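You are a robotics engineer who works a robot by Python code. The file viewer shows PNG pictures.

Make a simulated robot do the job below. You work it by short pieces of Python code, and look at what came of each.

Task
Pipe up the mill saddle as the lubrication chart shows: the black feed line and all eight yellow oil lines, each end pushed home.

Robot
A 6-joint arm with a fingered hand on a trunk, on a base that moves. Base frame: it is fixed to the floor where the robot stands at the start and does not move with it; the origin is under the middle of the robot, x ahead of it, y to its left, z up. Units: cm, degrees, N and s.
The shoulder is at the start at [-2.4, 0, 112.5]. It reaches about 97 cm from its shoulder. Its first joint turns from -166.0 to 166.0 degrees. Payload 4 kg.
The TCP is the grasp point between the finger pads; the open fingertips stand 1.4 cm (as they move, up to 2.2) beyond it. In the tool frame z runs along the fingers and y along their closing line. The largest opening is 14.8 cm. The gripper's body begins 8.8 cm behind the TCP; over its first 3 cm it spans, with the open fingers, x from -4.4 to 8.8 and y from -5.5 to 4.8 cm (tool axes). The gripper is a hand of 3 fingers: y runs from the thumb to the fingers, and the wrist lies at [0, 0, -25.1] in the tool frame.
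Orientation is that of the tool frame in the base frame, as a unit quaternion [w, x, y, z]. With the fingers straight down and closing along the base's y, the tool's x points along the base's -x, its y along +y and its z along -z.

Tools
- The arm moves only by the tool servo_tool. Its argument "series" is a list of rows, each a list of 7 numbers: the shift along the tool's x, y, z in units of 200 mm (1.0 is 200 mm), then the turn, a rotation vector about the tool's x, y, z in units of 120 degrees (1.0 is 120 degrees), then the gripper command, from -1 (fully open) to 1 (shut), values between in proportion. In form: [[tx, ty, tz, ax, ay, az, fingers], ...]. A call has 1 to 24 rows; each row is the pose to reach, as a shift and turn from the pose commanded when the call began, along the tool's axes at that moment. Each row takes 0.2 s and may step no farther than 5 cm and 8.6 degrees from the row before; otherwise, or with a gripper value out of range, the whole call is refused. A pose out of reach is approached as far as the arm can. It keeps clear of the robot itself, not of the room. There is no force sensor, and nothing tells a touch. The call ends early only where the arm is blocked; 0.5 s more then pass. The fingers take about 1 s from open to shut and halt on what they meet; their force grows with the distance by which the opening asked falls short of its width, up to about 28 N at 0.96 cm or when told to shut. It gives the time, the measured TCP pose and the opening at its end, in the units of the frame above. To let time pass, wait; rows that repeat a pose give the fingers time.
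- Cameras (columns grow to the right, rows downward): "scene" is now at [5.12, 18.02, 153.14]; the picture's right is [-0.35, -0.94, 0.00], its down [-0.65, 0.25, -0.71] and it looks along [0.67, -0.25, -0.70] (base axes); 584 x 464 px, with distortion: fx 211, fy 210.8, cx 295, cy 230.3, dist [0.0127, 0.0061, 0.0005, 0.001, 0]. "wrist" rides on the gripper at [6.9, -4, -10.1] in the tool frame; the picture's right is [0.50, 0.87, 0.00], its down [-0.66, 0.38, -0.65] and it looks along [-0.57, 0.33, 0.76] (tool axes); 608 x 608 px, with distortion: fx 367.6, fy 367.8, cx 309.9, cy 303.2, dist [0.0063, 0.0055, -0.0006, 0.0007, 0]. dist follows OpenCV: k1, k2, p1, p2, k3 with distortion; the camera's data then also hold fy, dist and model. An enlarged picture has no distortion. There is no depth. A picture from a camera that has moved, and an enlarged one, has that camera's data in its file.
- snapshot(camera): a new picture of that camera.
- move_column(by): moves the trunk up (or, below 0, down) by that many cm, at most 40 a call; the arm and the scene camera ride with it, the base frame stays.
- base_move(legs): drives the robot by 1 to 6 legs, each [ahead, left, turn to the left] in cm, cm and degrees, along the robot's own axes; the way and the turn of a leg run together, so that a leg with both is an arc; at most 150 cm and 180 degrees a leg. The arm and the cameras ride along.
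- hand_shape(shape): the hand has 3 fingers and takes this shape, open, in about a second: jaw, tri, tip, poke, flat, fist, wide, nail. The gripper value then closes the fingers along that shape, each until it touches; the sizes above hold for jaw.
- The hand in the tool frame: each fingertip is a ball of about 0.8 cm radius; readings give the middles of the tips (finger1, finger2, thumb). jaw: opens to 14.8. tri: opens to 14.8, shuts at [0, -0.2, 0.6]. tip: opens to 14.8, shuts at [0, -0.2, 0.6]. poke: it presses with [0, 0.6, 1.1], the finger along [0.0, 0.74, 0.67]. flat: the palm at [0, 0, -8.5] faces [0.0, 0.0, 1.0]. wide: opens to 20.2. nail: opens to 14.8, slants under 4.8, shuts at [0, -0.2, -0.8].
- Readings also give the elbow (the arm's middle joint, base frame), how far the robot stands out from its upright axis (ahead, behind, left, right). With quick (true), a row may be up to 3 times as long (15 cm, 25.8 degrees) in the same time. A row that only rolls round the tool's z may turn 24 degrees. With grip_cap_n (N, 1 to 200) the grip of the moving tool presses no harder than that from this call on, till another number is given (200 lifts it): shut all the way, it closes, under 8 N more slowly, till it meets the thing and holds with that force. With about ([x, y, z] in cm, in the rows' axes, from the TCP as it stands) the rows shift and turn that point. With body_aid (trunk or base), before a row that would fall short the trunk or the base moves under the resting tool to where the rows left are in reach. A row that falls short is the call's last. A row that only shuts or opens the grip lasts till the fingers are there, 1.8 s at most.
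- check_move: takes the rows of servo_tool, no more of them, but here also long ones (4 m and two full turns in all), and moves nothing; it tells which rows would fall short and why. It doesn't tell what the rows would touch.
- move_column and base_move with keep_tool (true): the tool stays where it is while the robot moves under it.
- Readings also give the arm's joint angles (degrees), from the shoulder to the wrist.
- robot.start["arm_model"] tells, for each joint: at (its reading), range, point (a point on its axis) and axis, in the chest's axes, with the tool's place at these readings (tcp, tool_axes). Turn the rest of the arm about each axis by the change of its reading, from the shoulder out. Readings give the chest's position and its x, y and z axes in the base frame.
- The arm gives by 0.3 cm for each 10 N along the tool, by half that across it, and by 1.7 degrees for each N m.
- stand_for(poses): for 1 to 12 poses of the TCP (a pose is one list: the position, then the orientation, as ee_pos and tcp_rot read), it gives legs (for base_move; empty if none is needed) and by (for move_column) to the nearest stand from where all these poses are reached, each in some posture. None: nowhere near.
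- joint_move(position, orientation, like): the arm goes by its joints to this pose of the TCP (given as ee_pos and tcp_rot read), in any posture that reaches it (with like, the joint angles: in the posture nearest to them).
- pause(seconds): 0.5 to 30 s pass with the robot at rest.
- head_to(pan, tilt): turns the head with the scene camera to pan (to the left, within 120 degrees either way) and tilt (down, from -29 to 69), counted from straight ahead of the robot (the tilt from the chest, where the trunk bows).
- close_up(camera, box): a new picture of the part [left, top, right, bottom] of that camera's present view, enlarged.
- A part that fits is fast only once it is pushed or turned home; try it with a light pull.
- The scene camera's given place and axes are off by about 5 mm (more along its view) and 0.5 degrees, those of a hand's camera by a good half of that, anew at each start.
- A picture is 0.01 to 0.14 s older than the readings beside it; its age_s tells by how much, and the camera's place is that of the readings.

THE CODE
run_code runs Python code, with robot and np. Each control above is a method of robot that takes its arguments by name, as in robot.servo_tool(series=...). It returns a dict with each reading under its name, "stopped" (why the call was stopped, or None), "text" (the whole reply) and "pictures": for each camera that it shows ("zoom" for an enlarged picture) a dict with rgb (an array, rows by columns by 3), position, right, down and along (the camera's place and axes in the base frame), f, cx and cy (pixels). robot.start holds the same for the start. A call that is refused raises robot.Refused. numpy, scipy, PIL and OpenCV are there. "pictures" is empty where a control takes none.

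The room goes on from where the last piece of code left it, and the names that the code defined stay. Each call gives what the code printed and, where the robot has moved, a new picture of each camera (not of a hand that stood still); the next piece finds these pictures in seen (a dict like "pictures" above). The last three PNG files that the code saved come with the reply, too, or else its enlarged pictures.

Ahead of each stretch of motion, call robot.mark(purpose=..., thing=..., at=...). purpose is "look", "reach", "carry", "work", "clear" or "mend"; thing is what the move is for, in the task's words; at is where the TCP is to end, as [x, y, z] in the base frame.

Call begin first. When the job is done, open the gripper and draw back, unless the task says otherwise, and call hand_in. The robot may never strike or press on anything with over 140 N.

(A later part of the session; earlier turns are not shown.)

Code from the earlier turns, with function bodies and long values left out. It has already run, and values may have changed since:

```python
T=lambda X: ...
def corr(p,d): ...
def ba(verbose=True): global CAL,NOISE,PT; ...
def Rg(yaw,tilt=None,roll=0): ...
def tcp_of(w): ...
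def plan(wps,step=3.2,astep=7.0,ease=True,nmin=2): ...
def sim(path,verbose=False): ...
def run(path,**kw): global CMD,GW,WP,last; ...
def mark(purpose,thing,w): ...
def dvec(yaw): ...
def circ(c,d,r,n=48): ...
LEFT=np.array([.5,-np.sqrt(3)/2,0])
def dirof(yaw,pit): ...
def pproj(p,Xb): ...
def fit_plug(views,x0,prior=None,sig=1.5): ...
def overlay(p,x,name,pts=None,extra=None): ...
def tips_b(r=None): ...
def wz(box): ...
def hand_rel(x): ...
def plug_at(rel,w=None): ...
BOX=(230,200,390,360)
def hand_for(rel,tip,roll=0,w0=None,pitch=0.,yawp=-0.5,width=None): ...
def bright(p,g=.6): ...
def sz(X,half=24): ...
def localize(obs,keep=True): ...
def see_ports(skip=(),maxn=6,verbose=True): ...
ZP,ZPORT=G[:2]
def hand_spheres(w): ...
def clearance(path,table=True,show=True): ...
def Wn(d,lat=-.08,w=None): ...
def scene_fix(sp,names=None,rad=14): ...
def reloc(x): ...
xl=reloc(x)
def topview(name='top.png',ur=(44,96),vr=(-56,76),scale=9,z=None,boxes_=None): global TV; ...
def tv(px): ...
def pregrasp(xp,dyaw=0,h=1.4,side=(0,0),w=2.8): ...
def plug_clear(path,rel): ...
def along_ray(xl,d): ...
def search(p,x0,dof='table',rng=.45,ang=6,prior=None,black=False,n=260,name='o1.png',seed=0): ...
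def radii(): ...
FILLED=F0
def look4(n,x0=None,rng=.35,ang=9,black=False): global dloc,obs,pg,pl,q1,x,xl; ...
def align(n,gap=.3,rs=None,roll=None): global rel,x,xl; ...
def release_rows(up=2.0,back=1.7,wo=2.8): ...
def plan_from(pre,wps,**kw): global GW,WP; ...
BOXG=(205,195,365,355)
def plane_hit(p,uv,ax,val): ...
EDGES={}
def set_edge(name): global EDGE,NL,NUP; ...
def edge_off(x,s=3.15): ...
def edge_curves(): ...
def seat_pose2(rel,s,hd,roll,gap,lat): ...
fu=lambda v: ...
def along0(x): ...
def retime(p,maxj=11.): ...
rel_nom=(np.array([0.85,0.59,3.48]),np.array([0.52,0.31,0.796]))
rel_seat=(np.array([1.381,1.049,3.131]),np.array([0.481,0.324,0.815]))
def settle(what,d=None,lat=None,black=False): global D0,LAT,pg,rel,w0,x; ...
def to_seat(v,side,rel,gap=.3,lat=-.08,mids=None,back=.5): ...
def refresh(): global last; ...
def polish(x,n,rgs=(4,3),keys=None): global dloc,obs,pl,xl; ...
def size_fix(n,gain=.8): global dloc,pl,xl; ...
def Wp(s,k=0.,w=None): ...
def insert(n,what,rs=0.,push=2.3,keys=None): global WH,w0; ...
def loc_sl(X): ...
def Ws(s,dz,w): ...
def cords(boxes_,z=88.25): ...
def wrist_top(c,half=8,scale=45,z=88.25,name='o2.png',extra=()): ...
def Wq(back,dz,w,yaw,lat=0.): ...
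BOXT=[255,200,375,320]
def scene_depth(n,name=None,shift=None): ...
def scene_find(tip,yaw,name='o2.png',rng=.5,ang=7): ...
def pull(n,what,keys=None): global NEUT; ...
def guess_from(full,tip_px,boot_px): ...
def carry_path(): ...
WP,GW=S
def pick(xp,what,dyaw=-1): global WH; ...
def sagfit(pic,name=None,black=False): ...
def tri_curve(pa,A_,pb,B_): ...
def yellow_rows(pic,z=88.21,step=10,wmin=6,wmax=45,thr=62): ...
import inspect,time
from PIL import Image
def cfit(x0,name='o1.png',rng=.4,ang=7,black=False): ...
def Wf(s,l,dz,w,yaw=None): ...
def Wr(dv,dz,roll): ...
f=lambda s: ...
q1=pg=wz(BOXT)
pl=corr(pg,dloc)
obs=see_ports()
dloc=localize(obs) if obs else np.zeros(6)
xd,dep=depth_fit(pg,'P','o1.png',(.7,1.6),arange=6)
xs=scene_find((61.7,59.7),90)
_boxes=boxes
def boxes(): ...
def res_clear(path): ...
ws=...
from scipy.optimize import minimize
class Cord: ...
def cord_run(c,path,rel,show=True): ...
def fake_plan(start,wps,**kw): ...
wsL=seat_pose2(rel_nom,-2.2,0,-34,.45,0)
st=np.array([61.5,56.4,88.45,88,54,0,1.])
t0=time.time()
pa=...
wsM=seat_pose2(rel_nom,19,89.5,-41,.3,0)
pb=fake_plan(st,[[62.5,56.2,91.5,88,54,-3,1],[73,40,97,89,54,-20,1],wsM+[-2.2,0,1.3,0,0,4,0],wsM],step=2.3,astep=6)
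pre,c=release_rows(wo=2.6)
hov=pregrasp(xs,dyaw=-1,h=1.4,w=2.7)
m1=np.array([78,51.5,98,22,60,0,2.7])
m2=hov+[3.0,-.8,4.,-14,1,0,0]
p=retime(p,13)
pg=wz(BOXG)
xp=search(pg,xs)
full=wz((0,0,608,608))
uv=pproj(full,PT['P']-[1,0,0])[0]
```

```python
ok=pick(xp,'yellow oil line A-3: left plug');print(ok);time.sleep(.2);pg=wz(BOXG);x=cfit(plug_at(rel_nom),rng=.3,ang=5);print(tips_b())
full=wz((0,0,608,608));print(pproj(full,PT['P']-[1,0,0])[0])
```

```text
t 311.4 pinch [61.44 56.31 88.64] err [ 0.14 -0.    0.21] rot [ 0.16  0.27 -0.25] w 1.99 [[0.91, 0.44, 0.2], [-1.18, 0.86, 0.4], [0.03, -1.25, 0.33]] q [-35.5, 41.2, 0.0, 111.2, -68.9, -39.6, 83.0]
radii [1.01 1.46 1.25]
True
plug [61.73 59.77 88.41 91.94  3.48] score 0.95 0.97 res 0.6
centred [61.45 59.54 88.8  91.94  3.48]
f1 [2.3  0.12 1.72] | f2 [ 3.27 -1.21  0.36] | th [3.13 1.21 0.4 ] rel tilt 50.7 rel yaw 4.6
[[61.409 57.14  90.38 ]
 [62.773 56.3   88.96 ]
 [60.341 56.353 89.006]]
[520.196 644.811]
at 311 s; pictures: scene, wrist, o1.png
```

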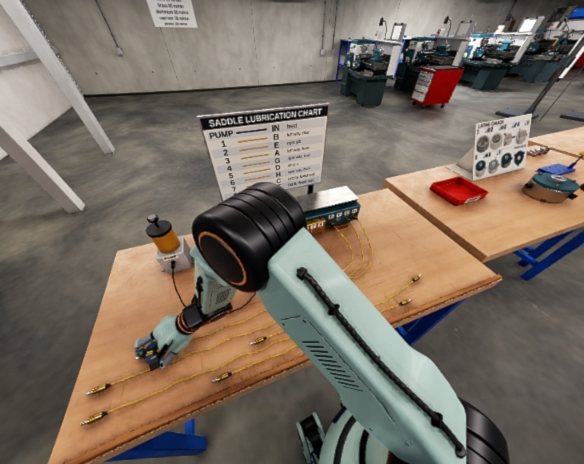

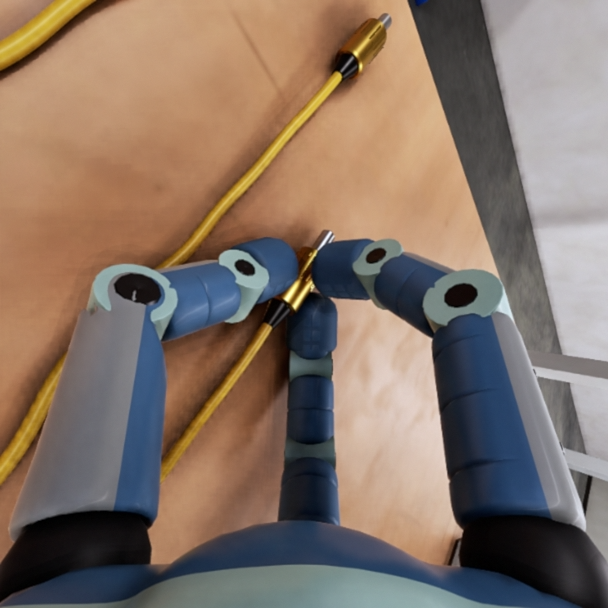

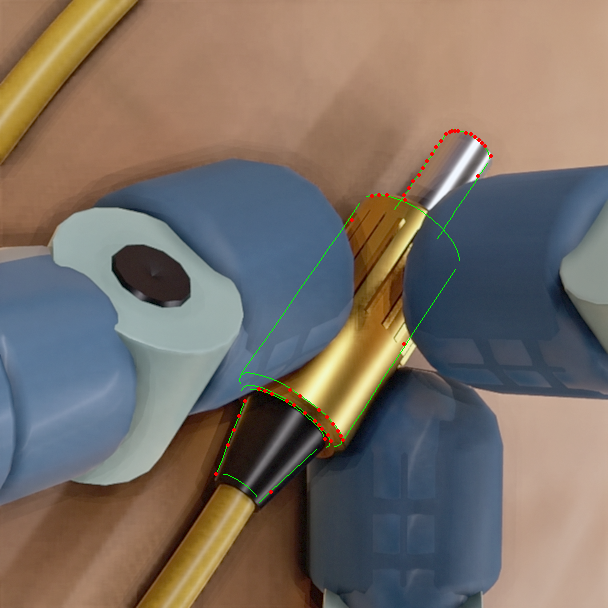

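```python
set_edge('left');WH=1.;relq=(np.array([.93,.57,3.4]),np.array([.54,.31,.782])/np.linalg.norm([.54,.31,.782]))
wsL=seat_pose2(relq,-2.15,0,-34,.45,0);a=np.r_[WP,WH]
p=plan([a+[.6,-.1,3,-1,0,0,0],[70,53.5,98,60,54,-10,1],[80,46,102,27,53,-25,1],wsL+[-3.5,-.1,1.2,6,0,2,0],wsL],step=2.3,astep=6);p=retime(p,13);p[:,6]=WH
print(wsL.round(2),sim(p));clearance(p[2:]);res_clear(p);plug_clear(p,relq)
```

```text
[ 90.14  40.77 101.62  -0.11  51.53 -34.     1.  ] {'n': 25, 'err': np.float64(0.0), 'maxstep': np.float64(12.7), 'j6': (-57, -23), 'j4': 116, 'end': array([-42.,  48.,   0.,  71., 101., -57., -47.])}
clear {'slab': (0.87, 'th', 22)}
reservoir (1.05, 'f1', 24)
plug clear (np.float64(0.41), 'slab', 24)
at 311 s; pictures: none, as the robot has not moved
```

```python
p=plan([a+[.6,-.1,3,-1,0,0,0],[70,53.5,98,60,54,-10,1],[80,46,102,27,53,-25,1],wsL+[-3.5,-.1,1.2,6,0,2,0],wsL],step=2.4,astep=6.4);p=retime(p,14.5);p[:,6]=WH;print(len(p))
mark('carry','yellow oil line A-3: to the slab edge to settle the plug',wsL)
run(p,grip_cap_n=5);print(radii());time.sleep(.4)
pg=wz(BOX);x=cfit(plug_at(relq));print(edge_off(x),edge_off(x,1.4));overlay(bright(pg),x,'o1.png',extra=edge_curves())
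sp=scene_fix(sz(x[:3]-1.5*dvec(x[3]),14));overlay(bright(sp,.8),x,'o2.png',extra=edge_curves())
```

```text
23
t 316.5 pinch [ 90.13  40.91 101.56] err [-0.01  0.14 -0.06] rot [-0.19  0.08 -0.06] w 1.27 [[0.98, 0.5, 0.43], [-1.21, 0.87, 0.55], [0.05, -1.24, 0.49]] q [-41.6, 47.8, 0.0, 71.0, 101.4, -57.1, -47.7]
[1.1  1.49 1.24]
plug [ 93.53  41.19 101.78   5.82   4.68] score 0.96 0.91 res 0.69
centred [ 93.63  40.99 101.7    5.82   4.68]
f1 [2.15 0.15 1.74] | f2 [ 3.35 -1.22  0.46] | th [3.27 1.23 0.53] rel tilt 44.2 rel yaw 2.3
(0.47, 0.06) (0.68, 0.17)
scene fix []
at 316 s; pictures: scene, wrist, o1.png, o2.png
```

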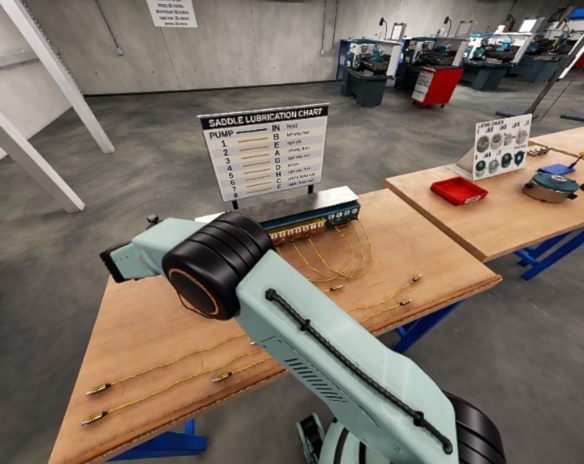

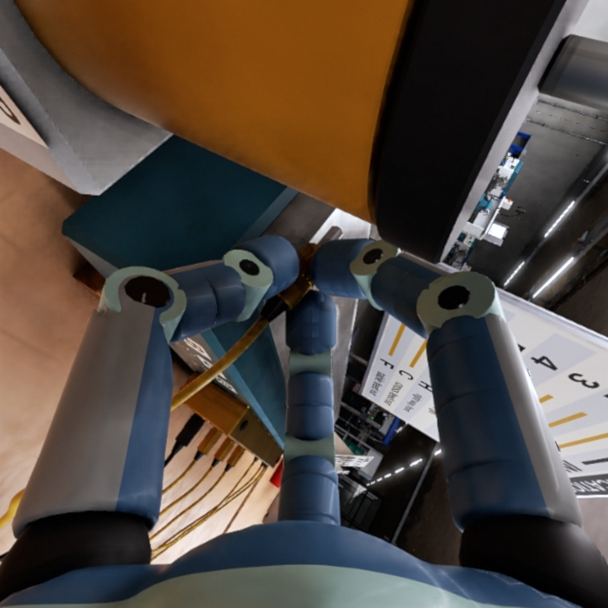

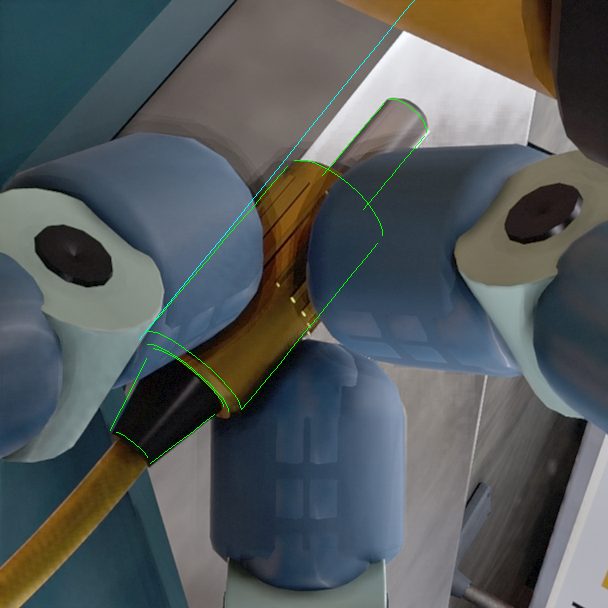

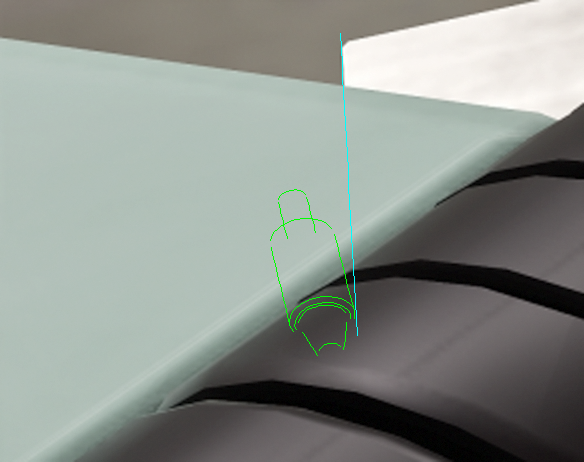

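```python
EDGES['left']['p']=np.array([92.6,40.14,100.61]);set_edge('left');g,l=edge_off(x);print(g,l,tips_b().round(2))
w0=np.r_[WP,WH];D0=g+1.05;LAT=-l-.14
mark('work','yellow oil line A-3: settle plug in the grip',Wn(D0,LAT))
a=g+.2;run([Wn(a/2,-l),Wn(a,-l)],grip_cap_n=5)
run([Wn(a+(D0-a)*s,-l-.14*s) for s in(.42,.83,1)],grip_cap_n=1);print('radii',radii());time.sleep(.6)
pg=wz(BOX);x=cfit(plug_at(rel_seat),rng=.3,ang=6);print(edge_off(x),edge_off(x,1.4),hand_rel(x),tips_b().round(2))
```

```text
0.38 0.11 [[ 91.28  41.87 102.88]
 [ 90.3   39.9  102.5 ]
 [ 90.28  41.97 101.18]]
t 317.3 pinch [ 90.19  40.52 101.16] err [0.05 0.1  0.02] rot [-0.25 -0.1  -0.02] w 1.25 [[0.98, 0.5, 0.43], [-1.06, 0.78, 0.63], [0.05, -1.24, 0.49]] q [-41.2, 47.7, 0.0, 71.8, 100.7, -56.6, -46.8]
t 318.4 pinch [ 90.21  40.11 100.7 ] err [0.07 0.17 0.27] rot [-0.15 -0.22 -0.07] w 1.35 [[1.16, 0.82, 0.64], [-1.27, 0.9, 0.61], [0.05, -1.24, 0.49]] q [-41.0, 47.7, 0.0, 72.9, 99.6, -56.1, -45.5]
radii [1.42 1.56 1.24]
plug [ 93.73  40.45 101.18   2.54  -0.56] score 1.17 1.16 res 0.53
centred [ 93.76  40.39 101.15   2.54  -0.56]
f1 [ 2.04 -0.03  1.25] | f2 [ 3.43 -1.25 -0.32] | th [ 3.36  1.27 -0.19] rel tilt 50.6 rel yaw 2.7
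(-0.04, -0.16) (-0.02, -0.07) (array([1.499, 0.881, 3.015]), array([0.572, 0.276, 0.772])) [[ 91.71  40.98 102.23]
 [ 90.39  39.02 101.62]
 [ 90.36  41.18 100.32]]
at 318 s; pictures: scene, wrist, o1.png
```

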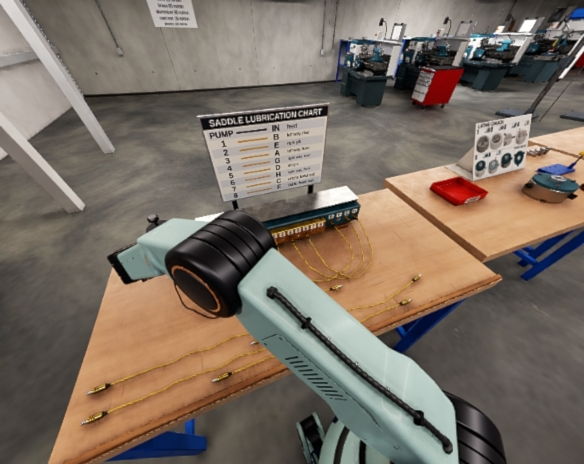

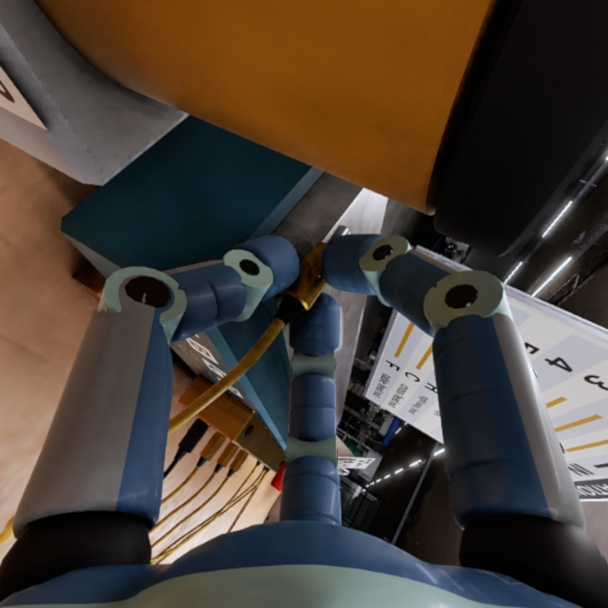

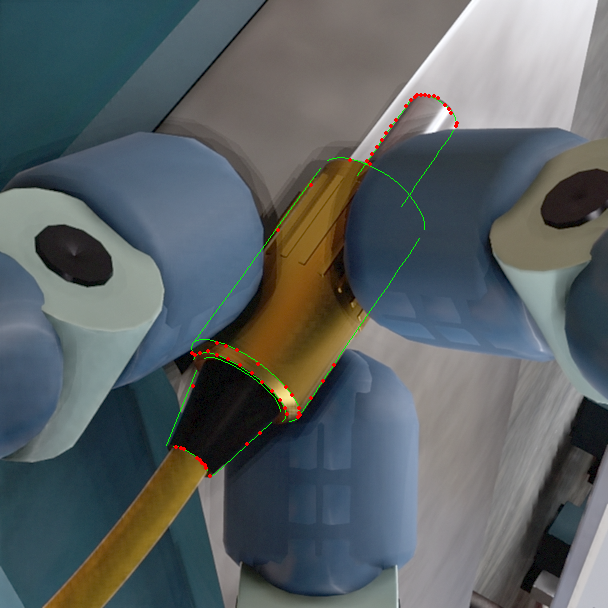

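```python
rel70=(np.array([.98,.52,3.33]),np.array([.335,.18,.925])/np.linalg.norm([.335,.18,.925]))
def from_end_edge(n,roll,side,gap=.9):
    """side +1: left edge, -1: right edge"""
    global w0
    w0=np.r_[WP,WH];wt=hand_for(rel70,PT[n]-[gap,0,0],roll,width=.6)
    pre=np.array([Wn(0,0,.6),Wn(-.2,0,.6),Wn(-.7,0,.6)]);a=pre[-1];f=lambda s:a+(wt-a)*s
    m1=f(.12);m1[:3]=a[:3]+[-2.2,.1*side,1.0]
    m2=f(.6);m2[:3]=[min(wt[0]-.9,82.4),f(.55)[1],98.9]
    m3=wt.copy();m3[0]-=.9;m3[2]+=.15
    p=plan_from(pre,[m1,m2,m3,wt],step=2.4,astep=7);p[:,6]=.6;p=retime(p,13);p[:,6]=.6
    print(wt.round(2),sim(p));clearance(p[3:]);plug_clear(p[3:],rel70);res_clear(p);return wt,p
wt,p=from_end_edge('A',-20,1)
```

```text
[ 83.33  37.47  93.05  -1.21  67.9  -20.     0.6 ] {'n': 12, 'err': np.float64(0.0), 'maxstep': np.float64(11.1), 'j6': (-60, -55), 'j4': 106, 'end': array([-41.,  46.,   0., 105.,  60., -59.,  14.])}
clear {'slab': (0.39, 'th', 0)}
plug clear (np.float64(0.5), 'slab', 0)
reservoir (1.26, 'f1', 2)
at 318 s; pictures: none, as the robot has not moved
```

```python
WH=.6;mark('carry','yellow oil line A-3: to port A',wt)
run(p,grip_cap_n=9);print(radii());time.sleep(.4);rel=rel70;look4('A')
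```

```text
t 321.4 pinch [83.46 37.56 92.97] err [ 0.13  0.09 -0.08] rot [-0.16  0.14 -0.04] w 1.25 [[0.89, 0.46, 0.45], [-1.11, 0.8, 0.41], [0.0, -1.22, 0.51]] q [-40.9, 45.7, 0.0, 104.4, 59.9, -59.1, 13.3]
[1.   1.37 1.22]
plug [86.92 37.72 93.78  2.5   3.58] score 1.02 1.02 res 0.67
f1 [2.74 0.22 1.17] | f2 [ 3.53 -1.05 -0.21] | th [ 3.37  1.25 -0.3 ] rel tilt 63.1 rel yaw 2.2
loc [ 0.004 -0.046 -0.019  0.016 -0.001  0.002] sd [0.024 0.026 0.042] chi [ 0.  -0.2  0.1  0.2 -0.1 -0.1]
['A', 'C', 'D'] tip to hole [ 0.61 -0.05  0.  ] yaw,pitch [2.5 3.6] rel [1.03 0.61 3.46]
scene fix []
at 321 s; pictures: scene, wrist, o1.png, o2.png
```

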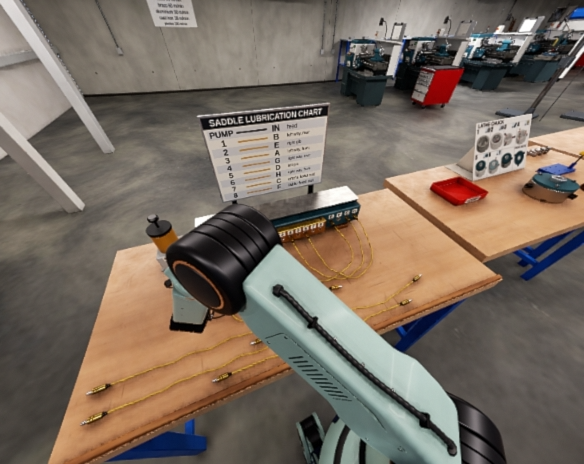

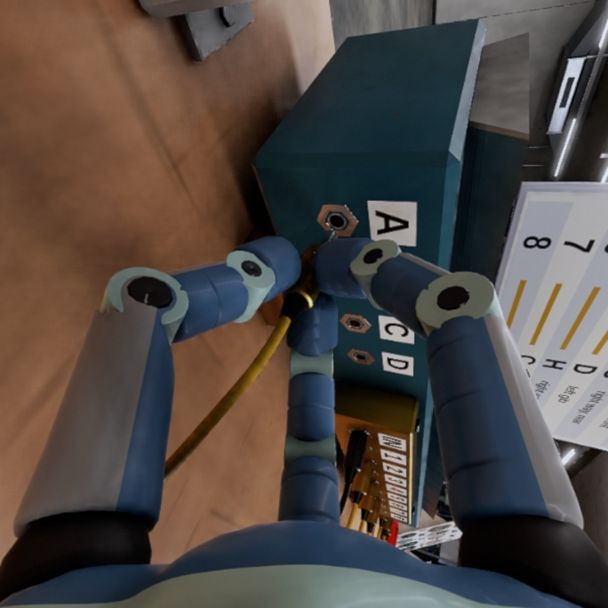

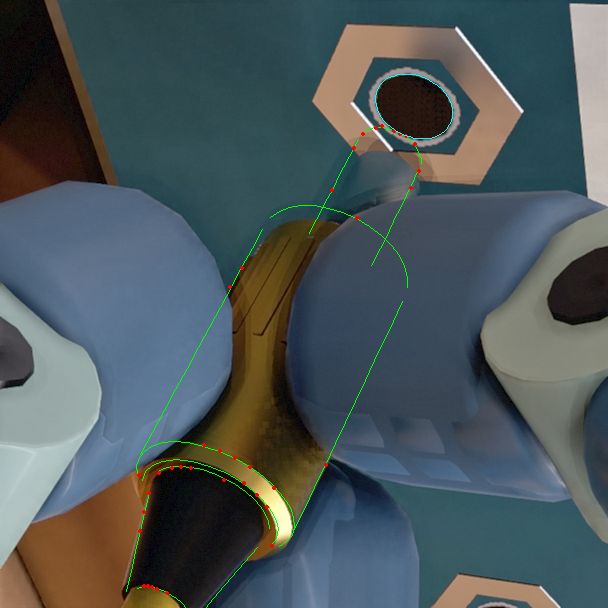

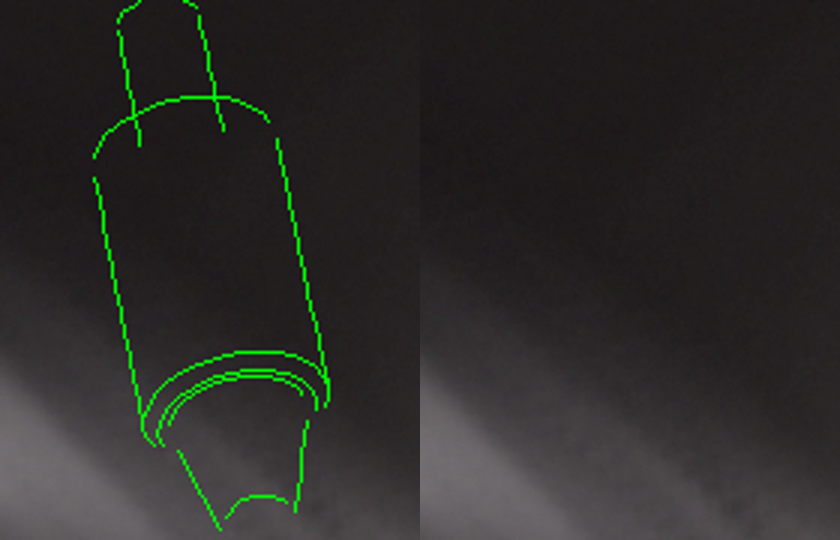

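```python
im=bright(pg,.45)['rgb'];Image.fromarray(im).crop((220,90,460,330)).resize((960,960),Image.BICUBIC).save('o1.png');Image.fromarray(im).crop((100,400,340,608)).resize((960,832),Image.BICUBIC).save('o2.png')
```

```text
at 321 s; pictures: o1.png, o2.png
```

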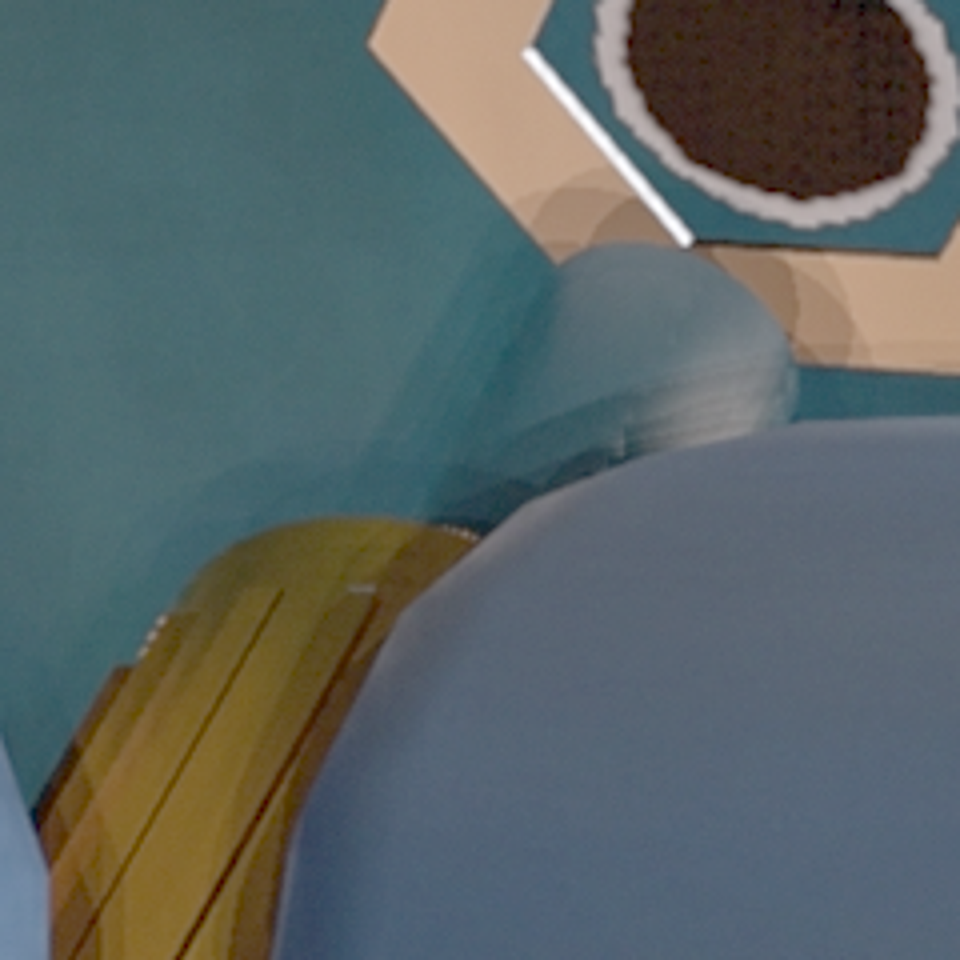

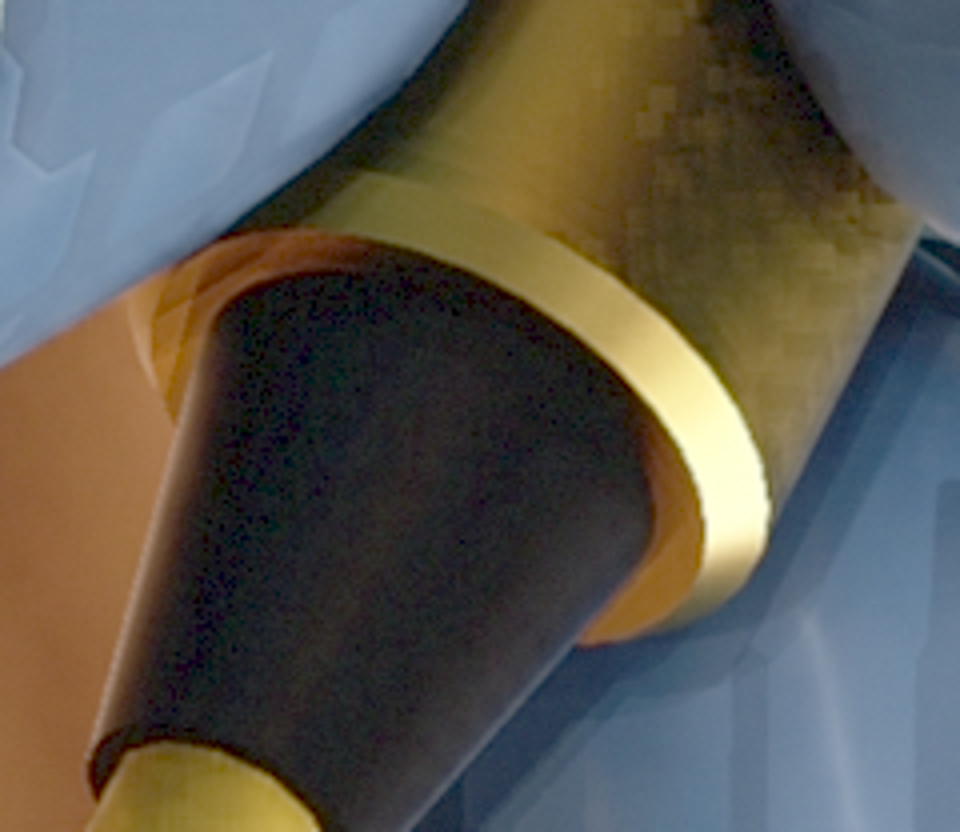

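```python
def manual(pts,x0,n,rgs=(3,)):
    global x
    x,sd,res=fit_plug([(pg,pts)],x0);print(x.round(2),sd.round(2),np.abs(res).mean().round(2));return polish(x,n,rgs=rgs)
A_=lambda l,o=(220,90),s=4:[(o[0]+(a+.5)/s-.5,o[1]+(b+.5)/s-.5) for a,b in l];B_=lambda l:A_(l,(100,400))
pts=dict(end=A_([(570,258),(640,243),(710,256),(760,300),(793,355)]),tipL=A_([(793,405)]),front=A_([(180,605),(240,543),(330,517),(420,523)]),bodyL=B_([(900,265),(850,370),(790,490)]),
 ch1=B_([(380,175),(540,230),(680,335),(760,470)]),ch2=B_([(350,237),(520,300),(640,400),(700,500)]),bootL=B_([(600,615),(500,720),(420,810)]),bootR=B_([(195,370),(150,530),(105,700)]),cord=B_([(150,745),(220,748),(280,785)]))
x=manual(pts,x,'A')
```

```text
[86.91 37.47 93.72 -0.97  3.14] [0.05 0.04 0.02 0.33 0.21] 0.57
[86.91 37.47 93.72 -0.84  3.04] [0.06 0.05 0.02 0.35 0.2 ] 0.33
f1 [2.78 0.29 1.23] | f2 [ 3.46 -1.02 -0.17] | th [ 3.42  1.29 -0.25] rel tilt 64.8 rel yaw -0.7
A [ 0.   -0.07 -0.02] 0.344 0.01 True | C [ 0.   -0.08 -0.02] 0.341 0.009 True | D [ 0.   -0.1  -0.02] 0.335 0.007 True | 
loc [ 0.004 -0.046 -0.019  0.015 -0.001  0.003] sd [0.024 0.026 0.042] chi [ 0.  -0.2  0.1  0.2 -0.1 -0.1]
tip to hole [0.62 0.2  0.07] [-0.8  3. ] [0.81 0.73 3.51]
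at 321 s; pictures: o1.png
```

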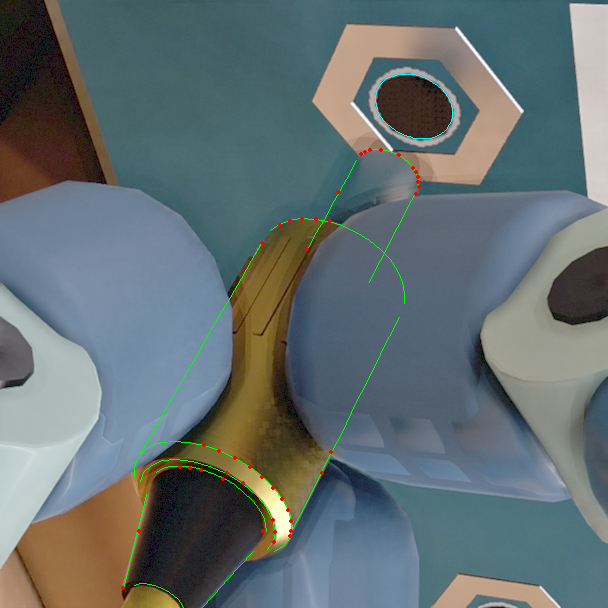

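```python
def ray_shift(x,show=True):
    o_=T(pg['position']);m=x[:3]-2.5*dirof(*x[3:]);r=(m-o_)/np.linalg.norm(m-o_);d=dirof(*x[3:]);tb=tips_b();best=[]
    for s in np.arange(-.4,.41,.02):
        D=tb-(x[:3]+s*r);D=np.linalg.norm(D-np.outer(D@d,d),axis=1);best.append((((D-D.mean())**2).sum(),s,D))
    b=min(best,key=lambda t:t[0])
    if show: print('ray shift',round(b[1],2),b[2].round(2),'ray',r.round(2))
    return b[1]
ray_shift(x)
# second measure of distance: the plug's apparent size in a 6x picture
for s in(-.2,-.1,0,.1): print(s,(PT['A']-along_ray(xl,s)[:3]).round(2))
```

```text
ray shift -0.2 [1.12 1.15 1.25] ray [ 0.61 -0.7  -0.37]
-0.2 [ 0.74  0.06 -0.01]
-0.1 [0.68 0.13 0.03]
0 [0.62 0.2  0.07]
0.1 [0.55 0.27 0.1 ]
at 321 s; pictures: none, as the robot has not moved
```

```python
pr_=wz((275,280,320,325));overlay(bright(pr_,.5),x,'o1.png');Image.open('o1.png').resize((1100,1100),Image.BICUBIC).save('o1.png');Image.fromarray(bright(pr_,.5)['rgb']).resize((1216,1216),Image.BICUBIC).save('o2.png')
```

```text
at 321 s; pictures: o1.png, o2.png
```

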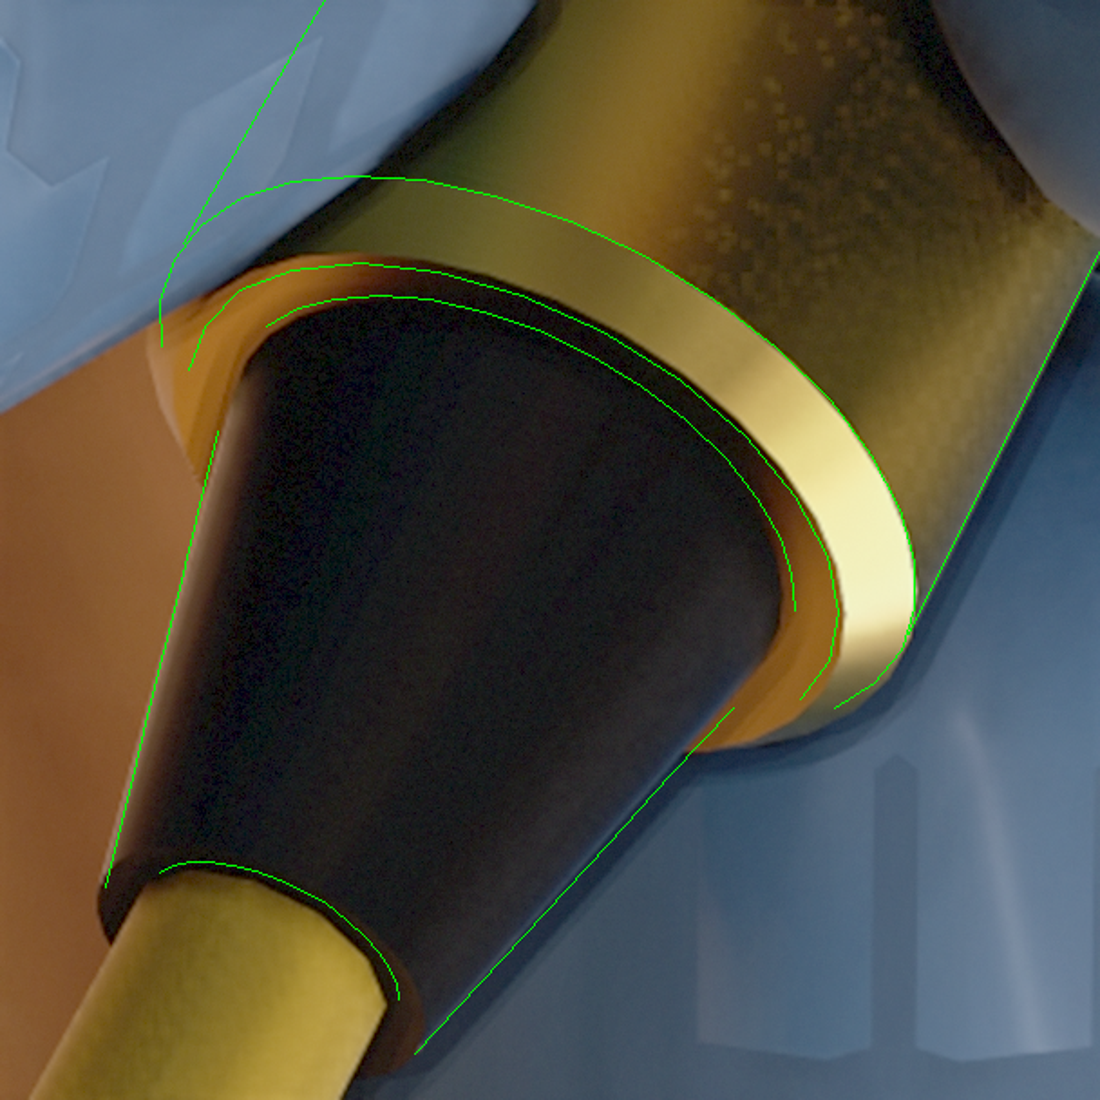

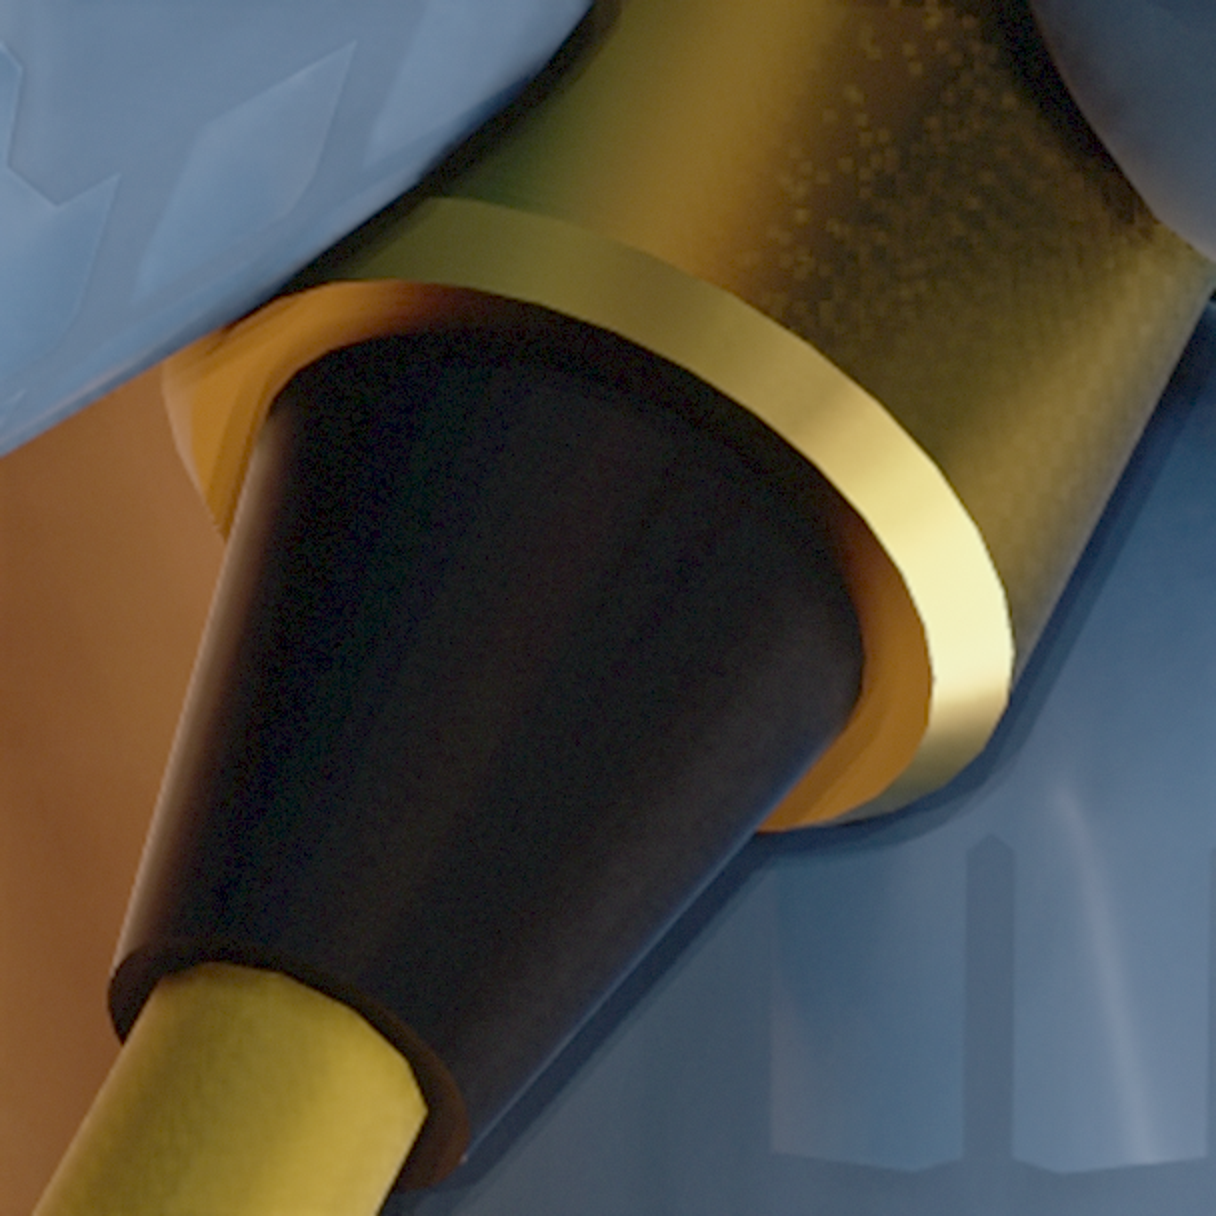

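```python
align('A',gap=.3,rs=-.06)
def recheck(n):
    global q1,pg,pl,obs,dloc,x,xl
    q1=pg=wz(BOXT);x=plug_at(rel);obs=see_ports();dloc=localize(obs);pl=corr(pg,dloc);xl=reloc(x);print('tip to hole',(PT[n]-xl[:3]).round(2),xl[3:].round(1))
    overlay(bright(pl,.45),xl,'o1.png',extra=[circ(PT[n],np.array([1.,0,0]),.345)])
recheck('A')
```

```text
[ 83.64  37.61  93.27   0.22  64.68 -20.     0.6 ]
clear {}
t 322.3 pinch [83.56 37.48 93.23] err [-0.08 -0.13 -0.05] rot [-0.29 -0.02  0.05] w 1.25 [[0.89, 0.46, 0.45], [-1.11, 0.8, 0.41], [0.0, -1.22, 0.51]] q [-40.4, 44.2, 0.0, 104.0, 61.5, -55.3, 10.3]
A [ 0.   -0.2   0.01] 0.338 0.071 False | C [ 0.   -0.23  0.02] 0.342 0.008 True | D [ 0.   -0.24  0.03] 0.334 0.007 True | 1 [0.   4.6  0.84] 1.043 2.393 False | 
loc [-0.035 -0.112  0.008  0.051 -0.023  0.001] sd [0.03  0.03  0.066] chi [ 0.2 -0.5 -0.3  0.2]
tip to hole [0.42 0.1  0.02] [-0.4  0.2]
at 322 s; pictures: scene, wrist, o1.png
```

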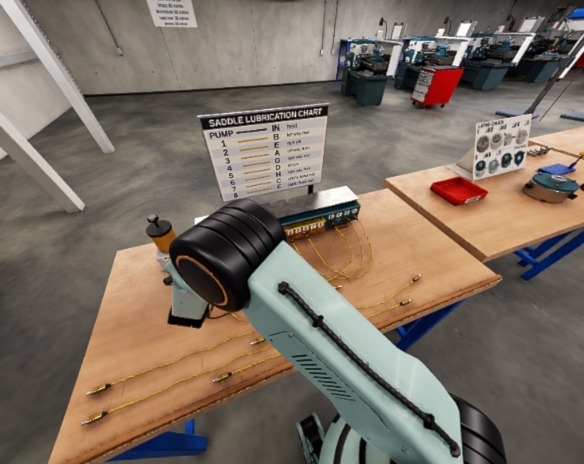

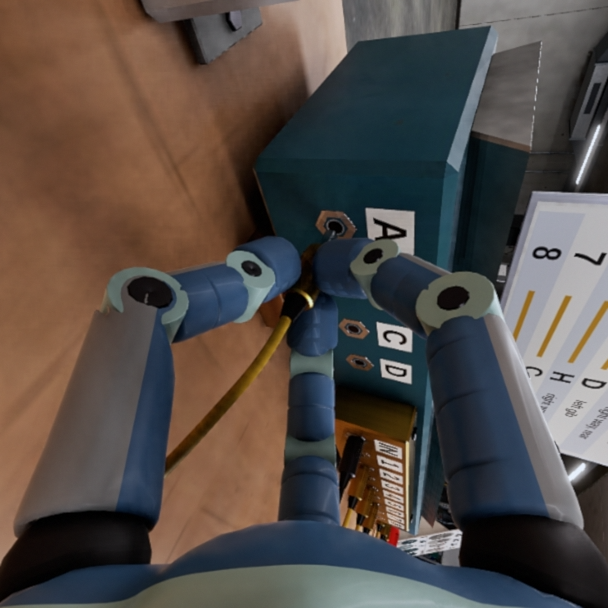

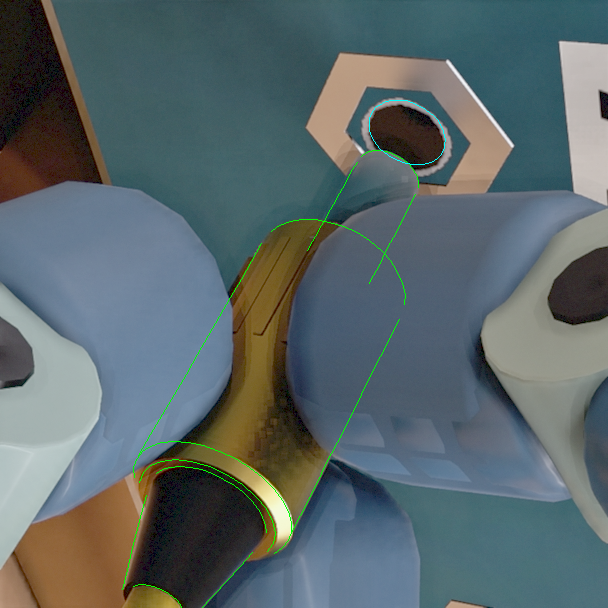

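```python
xl[1]+=.035
ok=insert('A','yellow oil line A-3',rs=0.,push=2.45);print(ok,dep)
```

```text
t 323.6 pinch [84.53 37.78 93.34] err [-0.13  0.11  0.04] rot [-0.32  0.12 -0.01] w 1.34 [[0.83, 0.62, 0.4], [-1.21, 0.63, 0.48], [0.0, -1.22, 0.51]] q [-39.9, 44.8, 0.0, 102.0, 62.0, -54.4, 8.9]
loc [-0.063 -0.067  0.015  0.034 -0.033  0.002] sd [0.03  0.03  0.066] chi [-0.1 -0.2 -0.1 -0. ]
A depth 0.54 yaw,pitch [-1.2 -0. ] off [0.   0.01] score 0.51
f1 [2.87 0.11 1.31] | f2 [ 3.5  -0.94 -0.32] | th [ 3.49  1.27 -0.23] rel tilt 65.3 rel yaw -1.9
cam [76.91 47.85 99.61]
t 324.9 pinch [85.64 37.71 93.26] err [-0.87  0.12  0.13] rot [-0.21 -0.24  0.15] w 1.5 [[0.57, 0.53, 0.35], [-1.17, 0.7, 0.42], [-0.01, -1.12, 0.39]] q [-38.9, 45.8, 0.0, 99.8, 61.7, -53.3, 7.8]
loc [ 0.041 -0.113  0.014  0.054  0.019 -0.007] sd [0.029 0.03  0.069] chi [ 0.1 -0.3]
A depth 1.52 yaw,pitch [2.1 1.5] off [-0.02  0.02] score 0.38
f1 [2.77 0.11 1.15] | f2 [ 3.36 -0.9  -0.15] | th [ 3.32  1.25 -0.05] rel tilt 63.1 rel yaw 0.6
cam [78.03 47.79 99.63]
t 325.8 pinch [85.55 37.7  93.38] err [0.38 0.03 0.08] rot [-0.16 -0.32  0.19] w 1.38 [[0.72, 0.36, 0.23], [-1.2, 0.76, 0.54], [0.04, -1.2, 0.41]] q [-39.2, 45.5, 0.0, 100.6, 61.5, -53.9, 8.5]
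loc [-0.05  -0.098  0.026  0.053 -0.028  0.001] sd [0.029 0.03  0.066] chi [ 0.  -0.1 -0.1 -0.2]
A depth 1.45 yaw,pitch [2.1 2.3] off [-0.  0.] score 0.4
f1 [2.9  0.28 1.29] | f2 [ 3.31 -1.02 -0.15] | th [ 3.37  1.3  -0.01] rel tilt 62.5 rel yaw 0.4
cam [77.89 47.77 99.59]
True 1.4529421837549326
at 326 s; pictures: scene, wrist, o1.png, o2.png, o3.png
```

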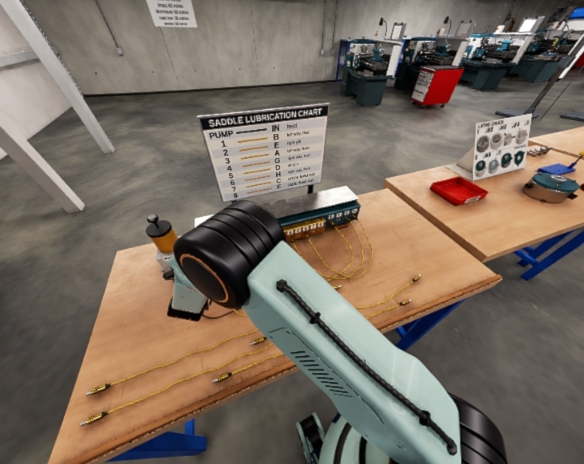

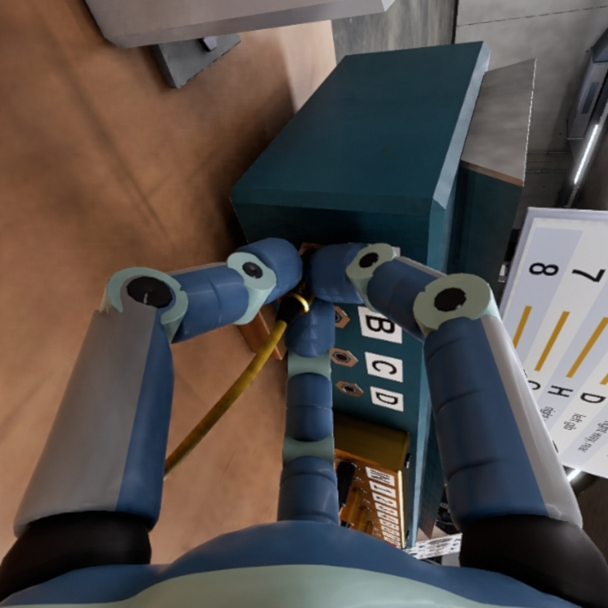

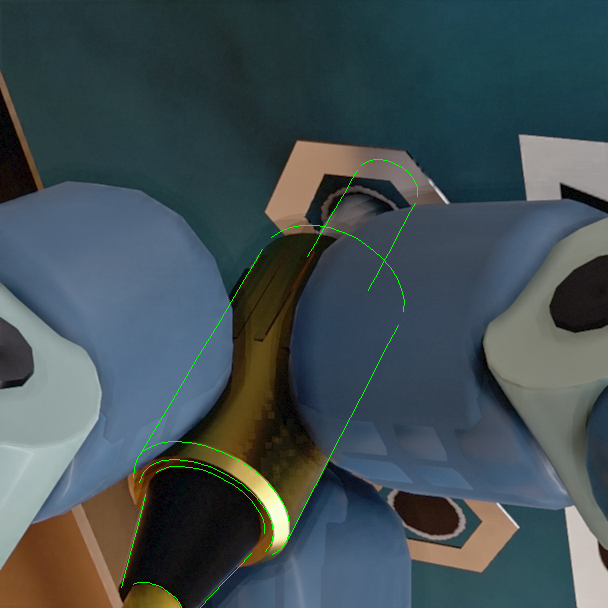

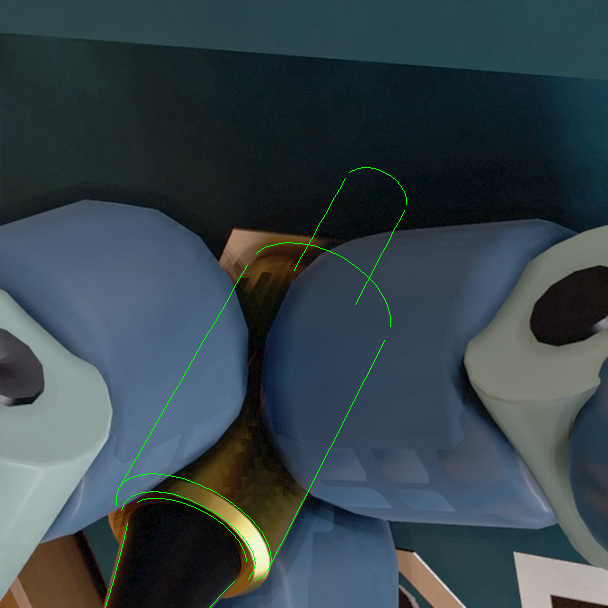

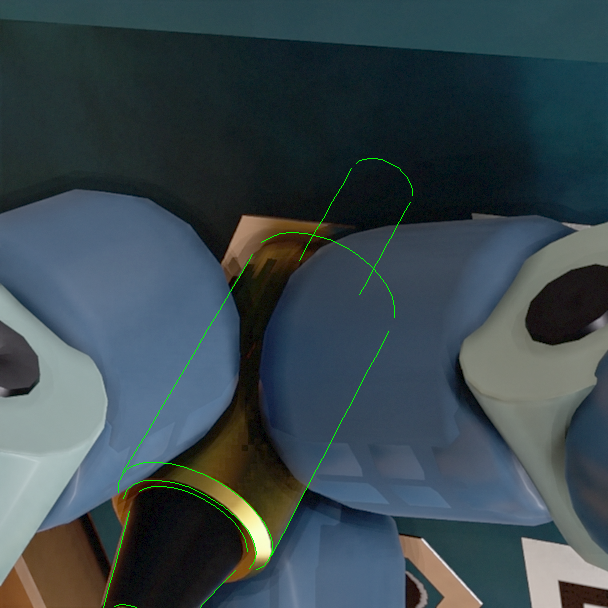

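```python
FILLED.add('A');topview('o1.png',ur=(44,90),vr=(-40,20),scale=16);xs=scene_find((61.4,-3.4),-90,rng=.8,ang=12)
```

```text
plug [ 61.67  -4.75  88.63 -83.72  -0.  ] score 0.55 0.58 res 0.62
at 326 s; pictures: o1.png, o2.png
```

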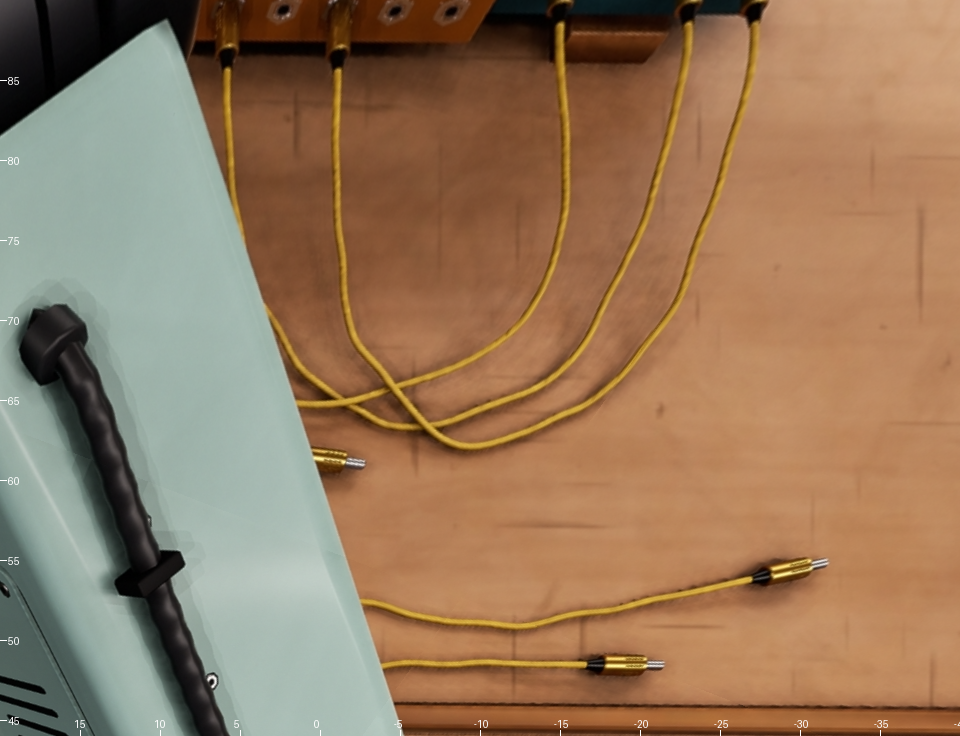

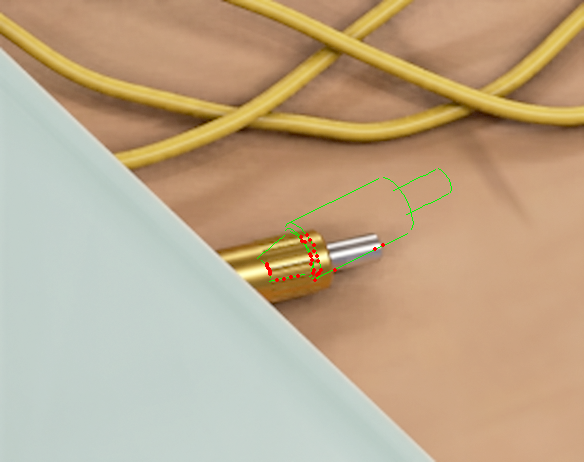

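```python
ps=sz(np.array([61.4,-1.0,ZP]),10);a_=plane_hit(ps,(378,245),2,ZP);b_=plane_hit(ps,(230,275),2,ZP);print(a_,b_)
xs=np.r_[a_[:2],ZP,np.degrees(np.arctan2(*(a_-b_)[1::-1])),0];xs=search(ps,xs,rng=.15,ang=3,name='o2.png')
pre,c=release_rows(wo=2.6);hov=pregrasp(xs,dyaw=-1,h=1.4,w=2.7)
m1=np.array([77,30,100,-18,59,-10,2.7]);m2=hov+[3.0,4,5,14,1,0,0]
p=plan_from(pre,[c,m1,m2,hov],step=4.4,astep=7.8);p=retime(p,14);print(sim(p,True));clearance(p[2:]);res_clear(p)
```

```text
[60.801 -2.585 88.629] [61.298  0.716 88.629]
plug [ 60.75  -2.57  88.63 -98.68  -0.  ] score 0.31 0.31 res 0.43
[[-39.  45.   0. 100.  62. -54.   8.   0.]
 [-39.  45.   0. 101.  62. -54.   8.   0.]
 [-39.  43.   0. 102.  64. -51.   8.   2.]
 [-40.  37.   0. 106.  69. -49.   8.   6.]
 [-41.  32.   0. 111.  76. -52.   9.   7.]
 [-42.  29.   0. 114.  82. -55.  10.   7.]
 [-42.  28.   0. 116.  88. -58.  13.   5.]
 [-41.  27.   0. 118.  92. -60.  16.   5.]
 [-40.  26.   0. 119.  97. -62.  19.   4.]
 [-38.  26.   0. 120. 100. -64.  23.   4.]
 [-36.  26.   0. 121. 104. -65.  26.   4.]
 [-33.  26.   0. 121. 107. -66.  29.   3.]
 [-30.  27.   0. 121. 111. -66.  31.   3.]
 [-27.  28.   0. 121. 114. -67.  34.   3.]
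 [-24.  29.   0. 120. 117. -67.  36.   3.]
 [-20.  31.   0. 120. 121. -67.  38.   4.]
 [-17.  34.   0. 119. 123. -65.  41.   4.]
 [-15.  36.   0. 118. 124. -65.  42.   1.]]
{'n': 18, 'err': np.float64(0.0), 'maxstep': np.float64(6.8), 'j6': (-67, -49), 'j4': 121, 'end': array([-15.,  36.,   0., 118., 124., -65.,  42.])}
clear {'saddle': (0.59, 'f1', 0), 'table': (1.05, 'f2', 15), 'plugA': (0.21, 'th', 0)}
reservoir (7.6, 'f1', 1)
at 326 s; pictures: o2.png
```

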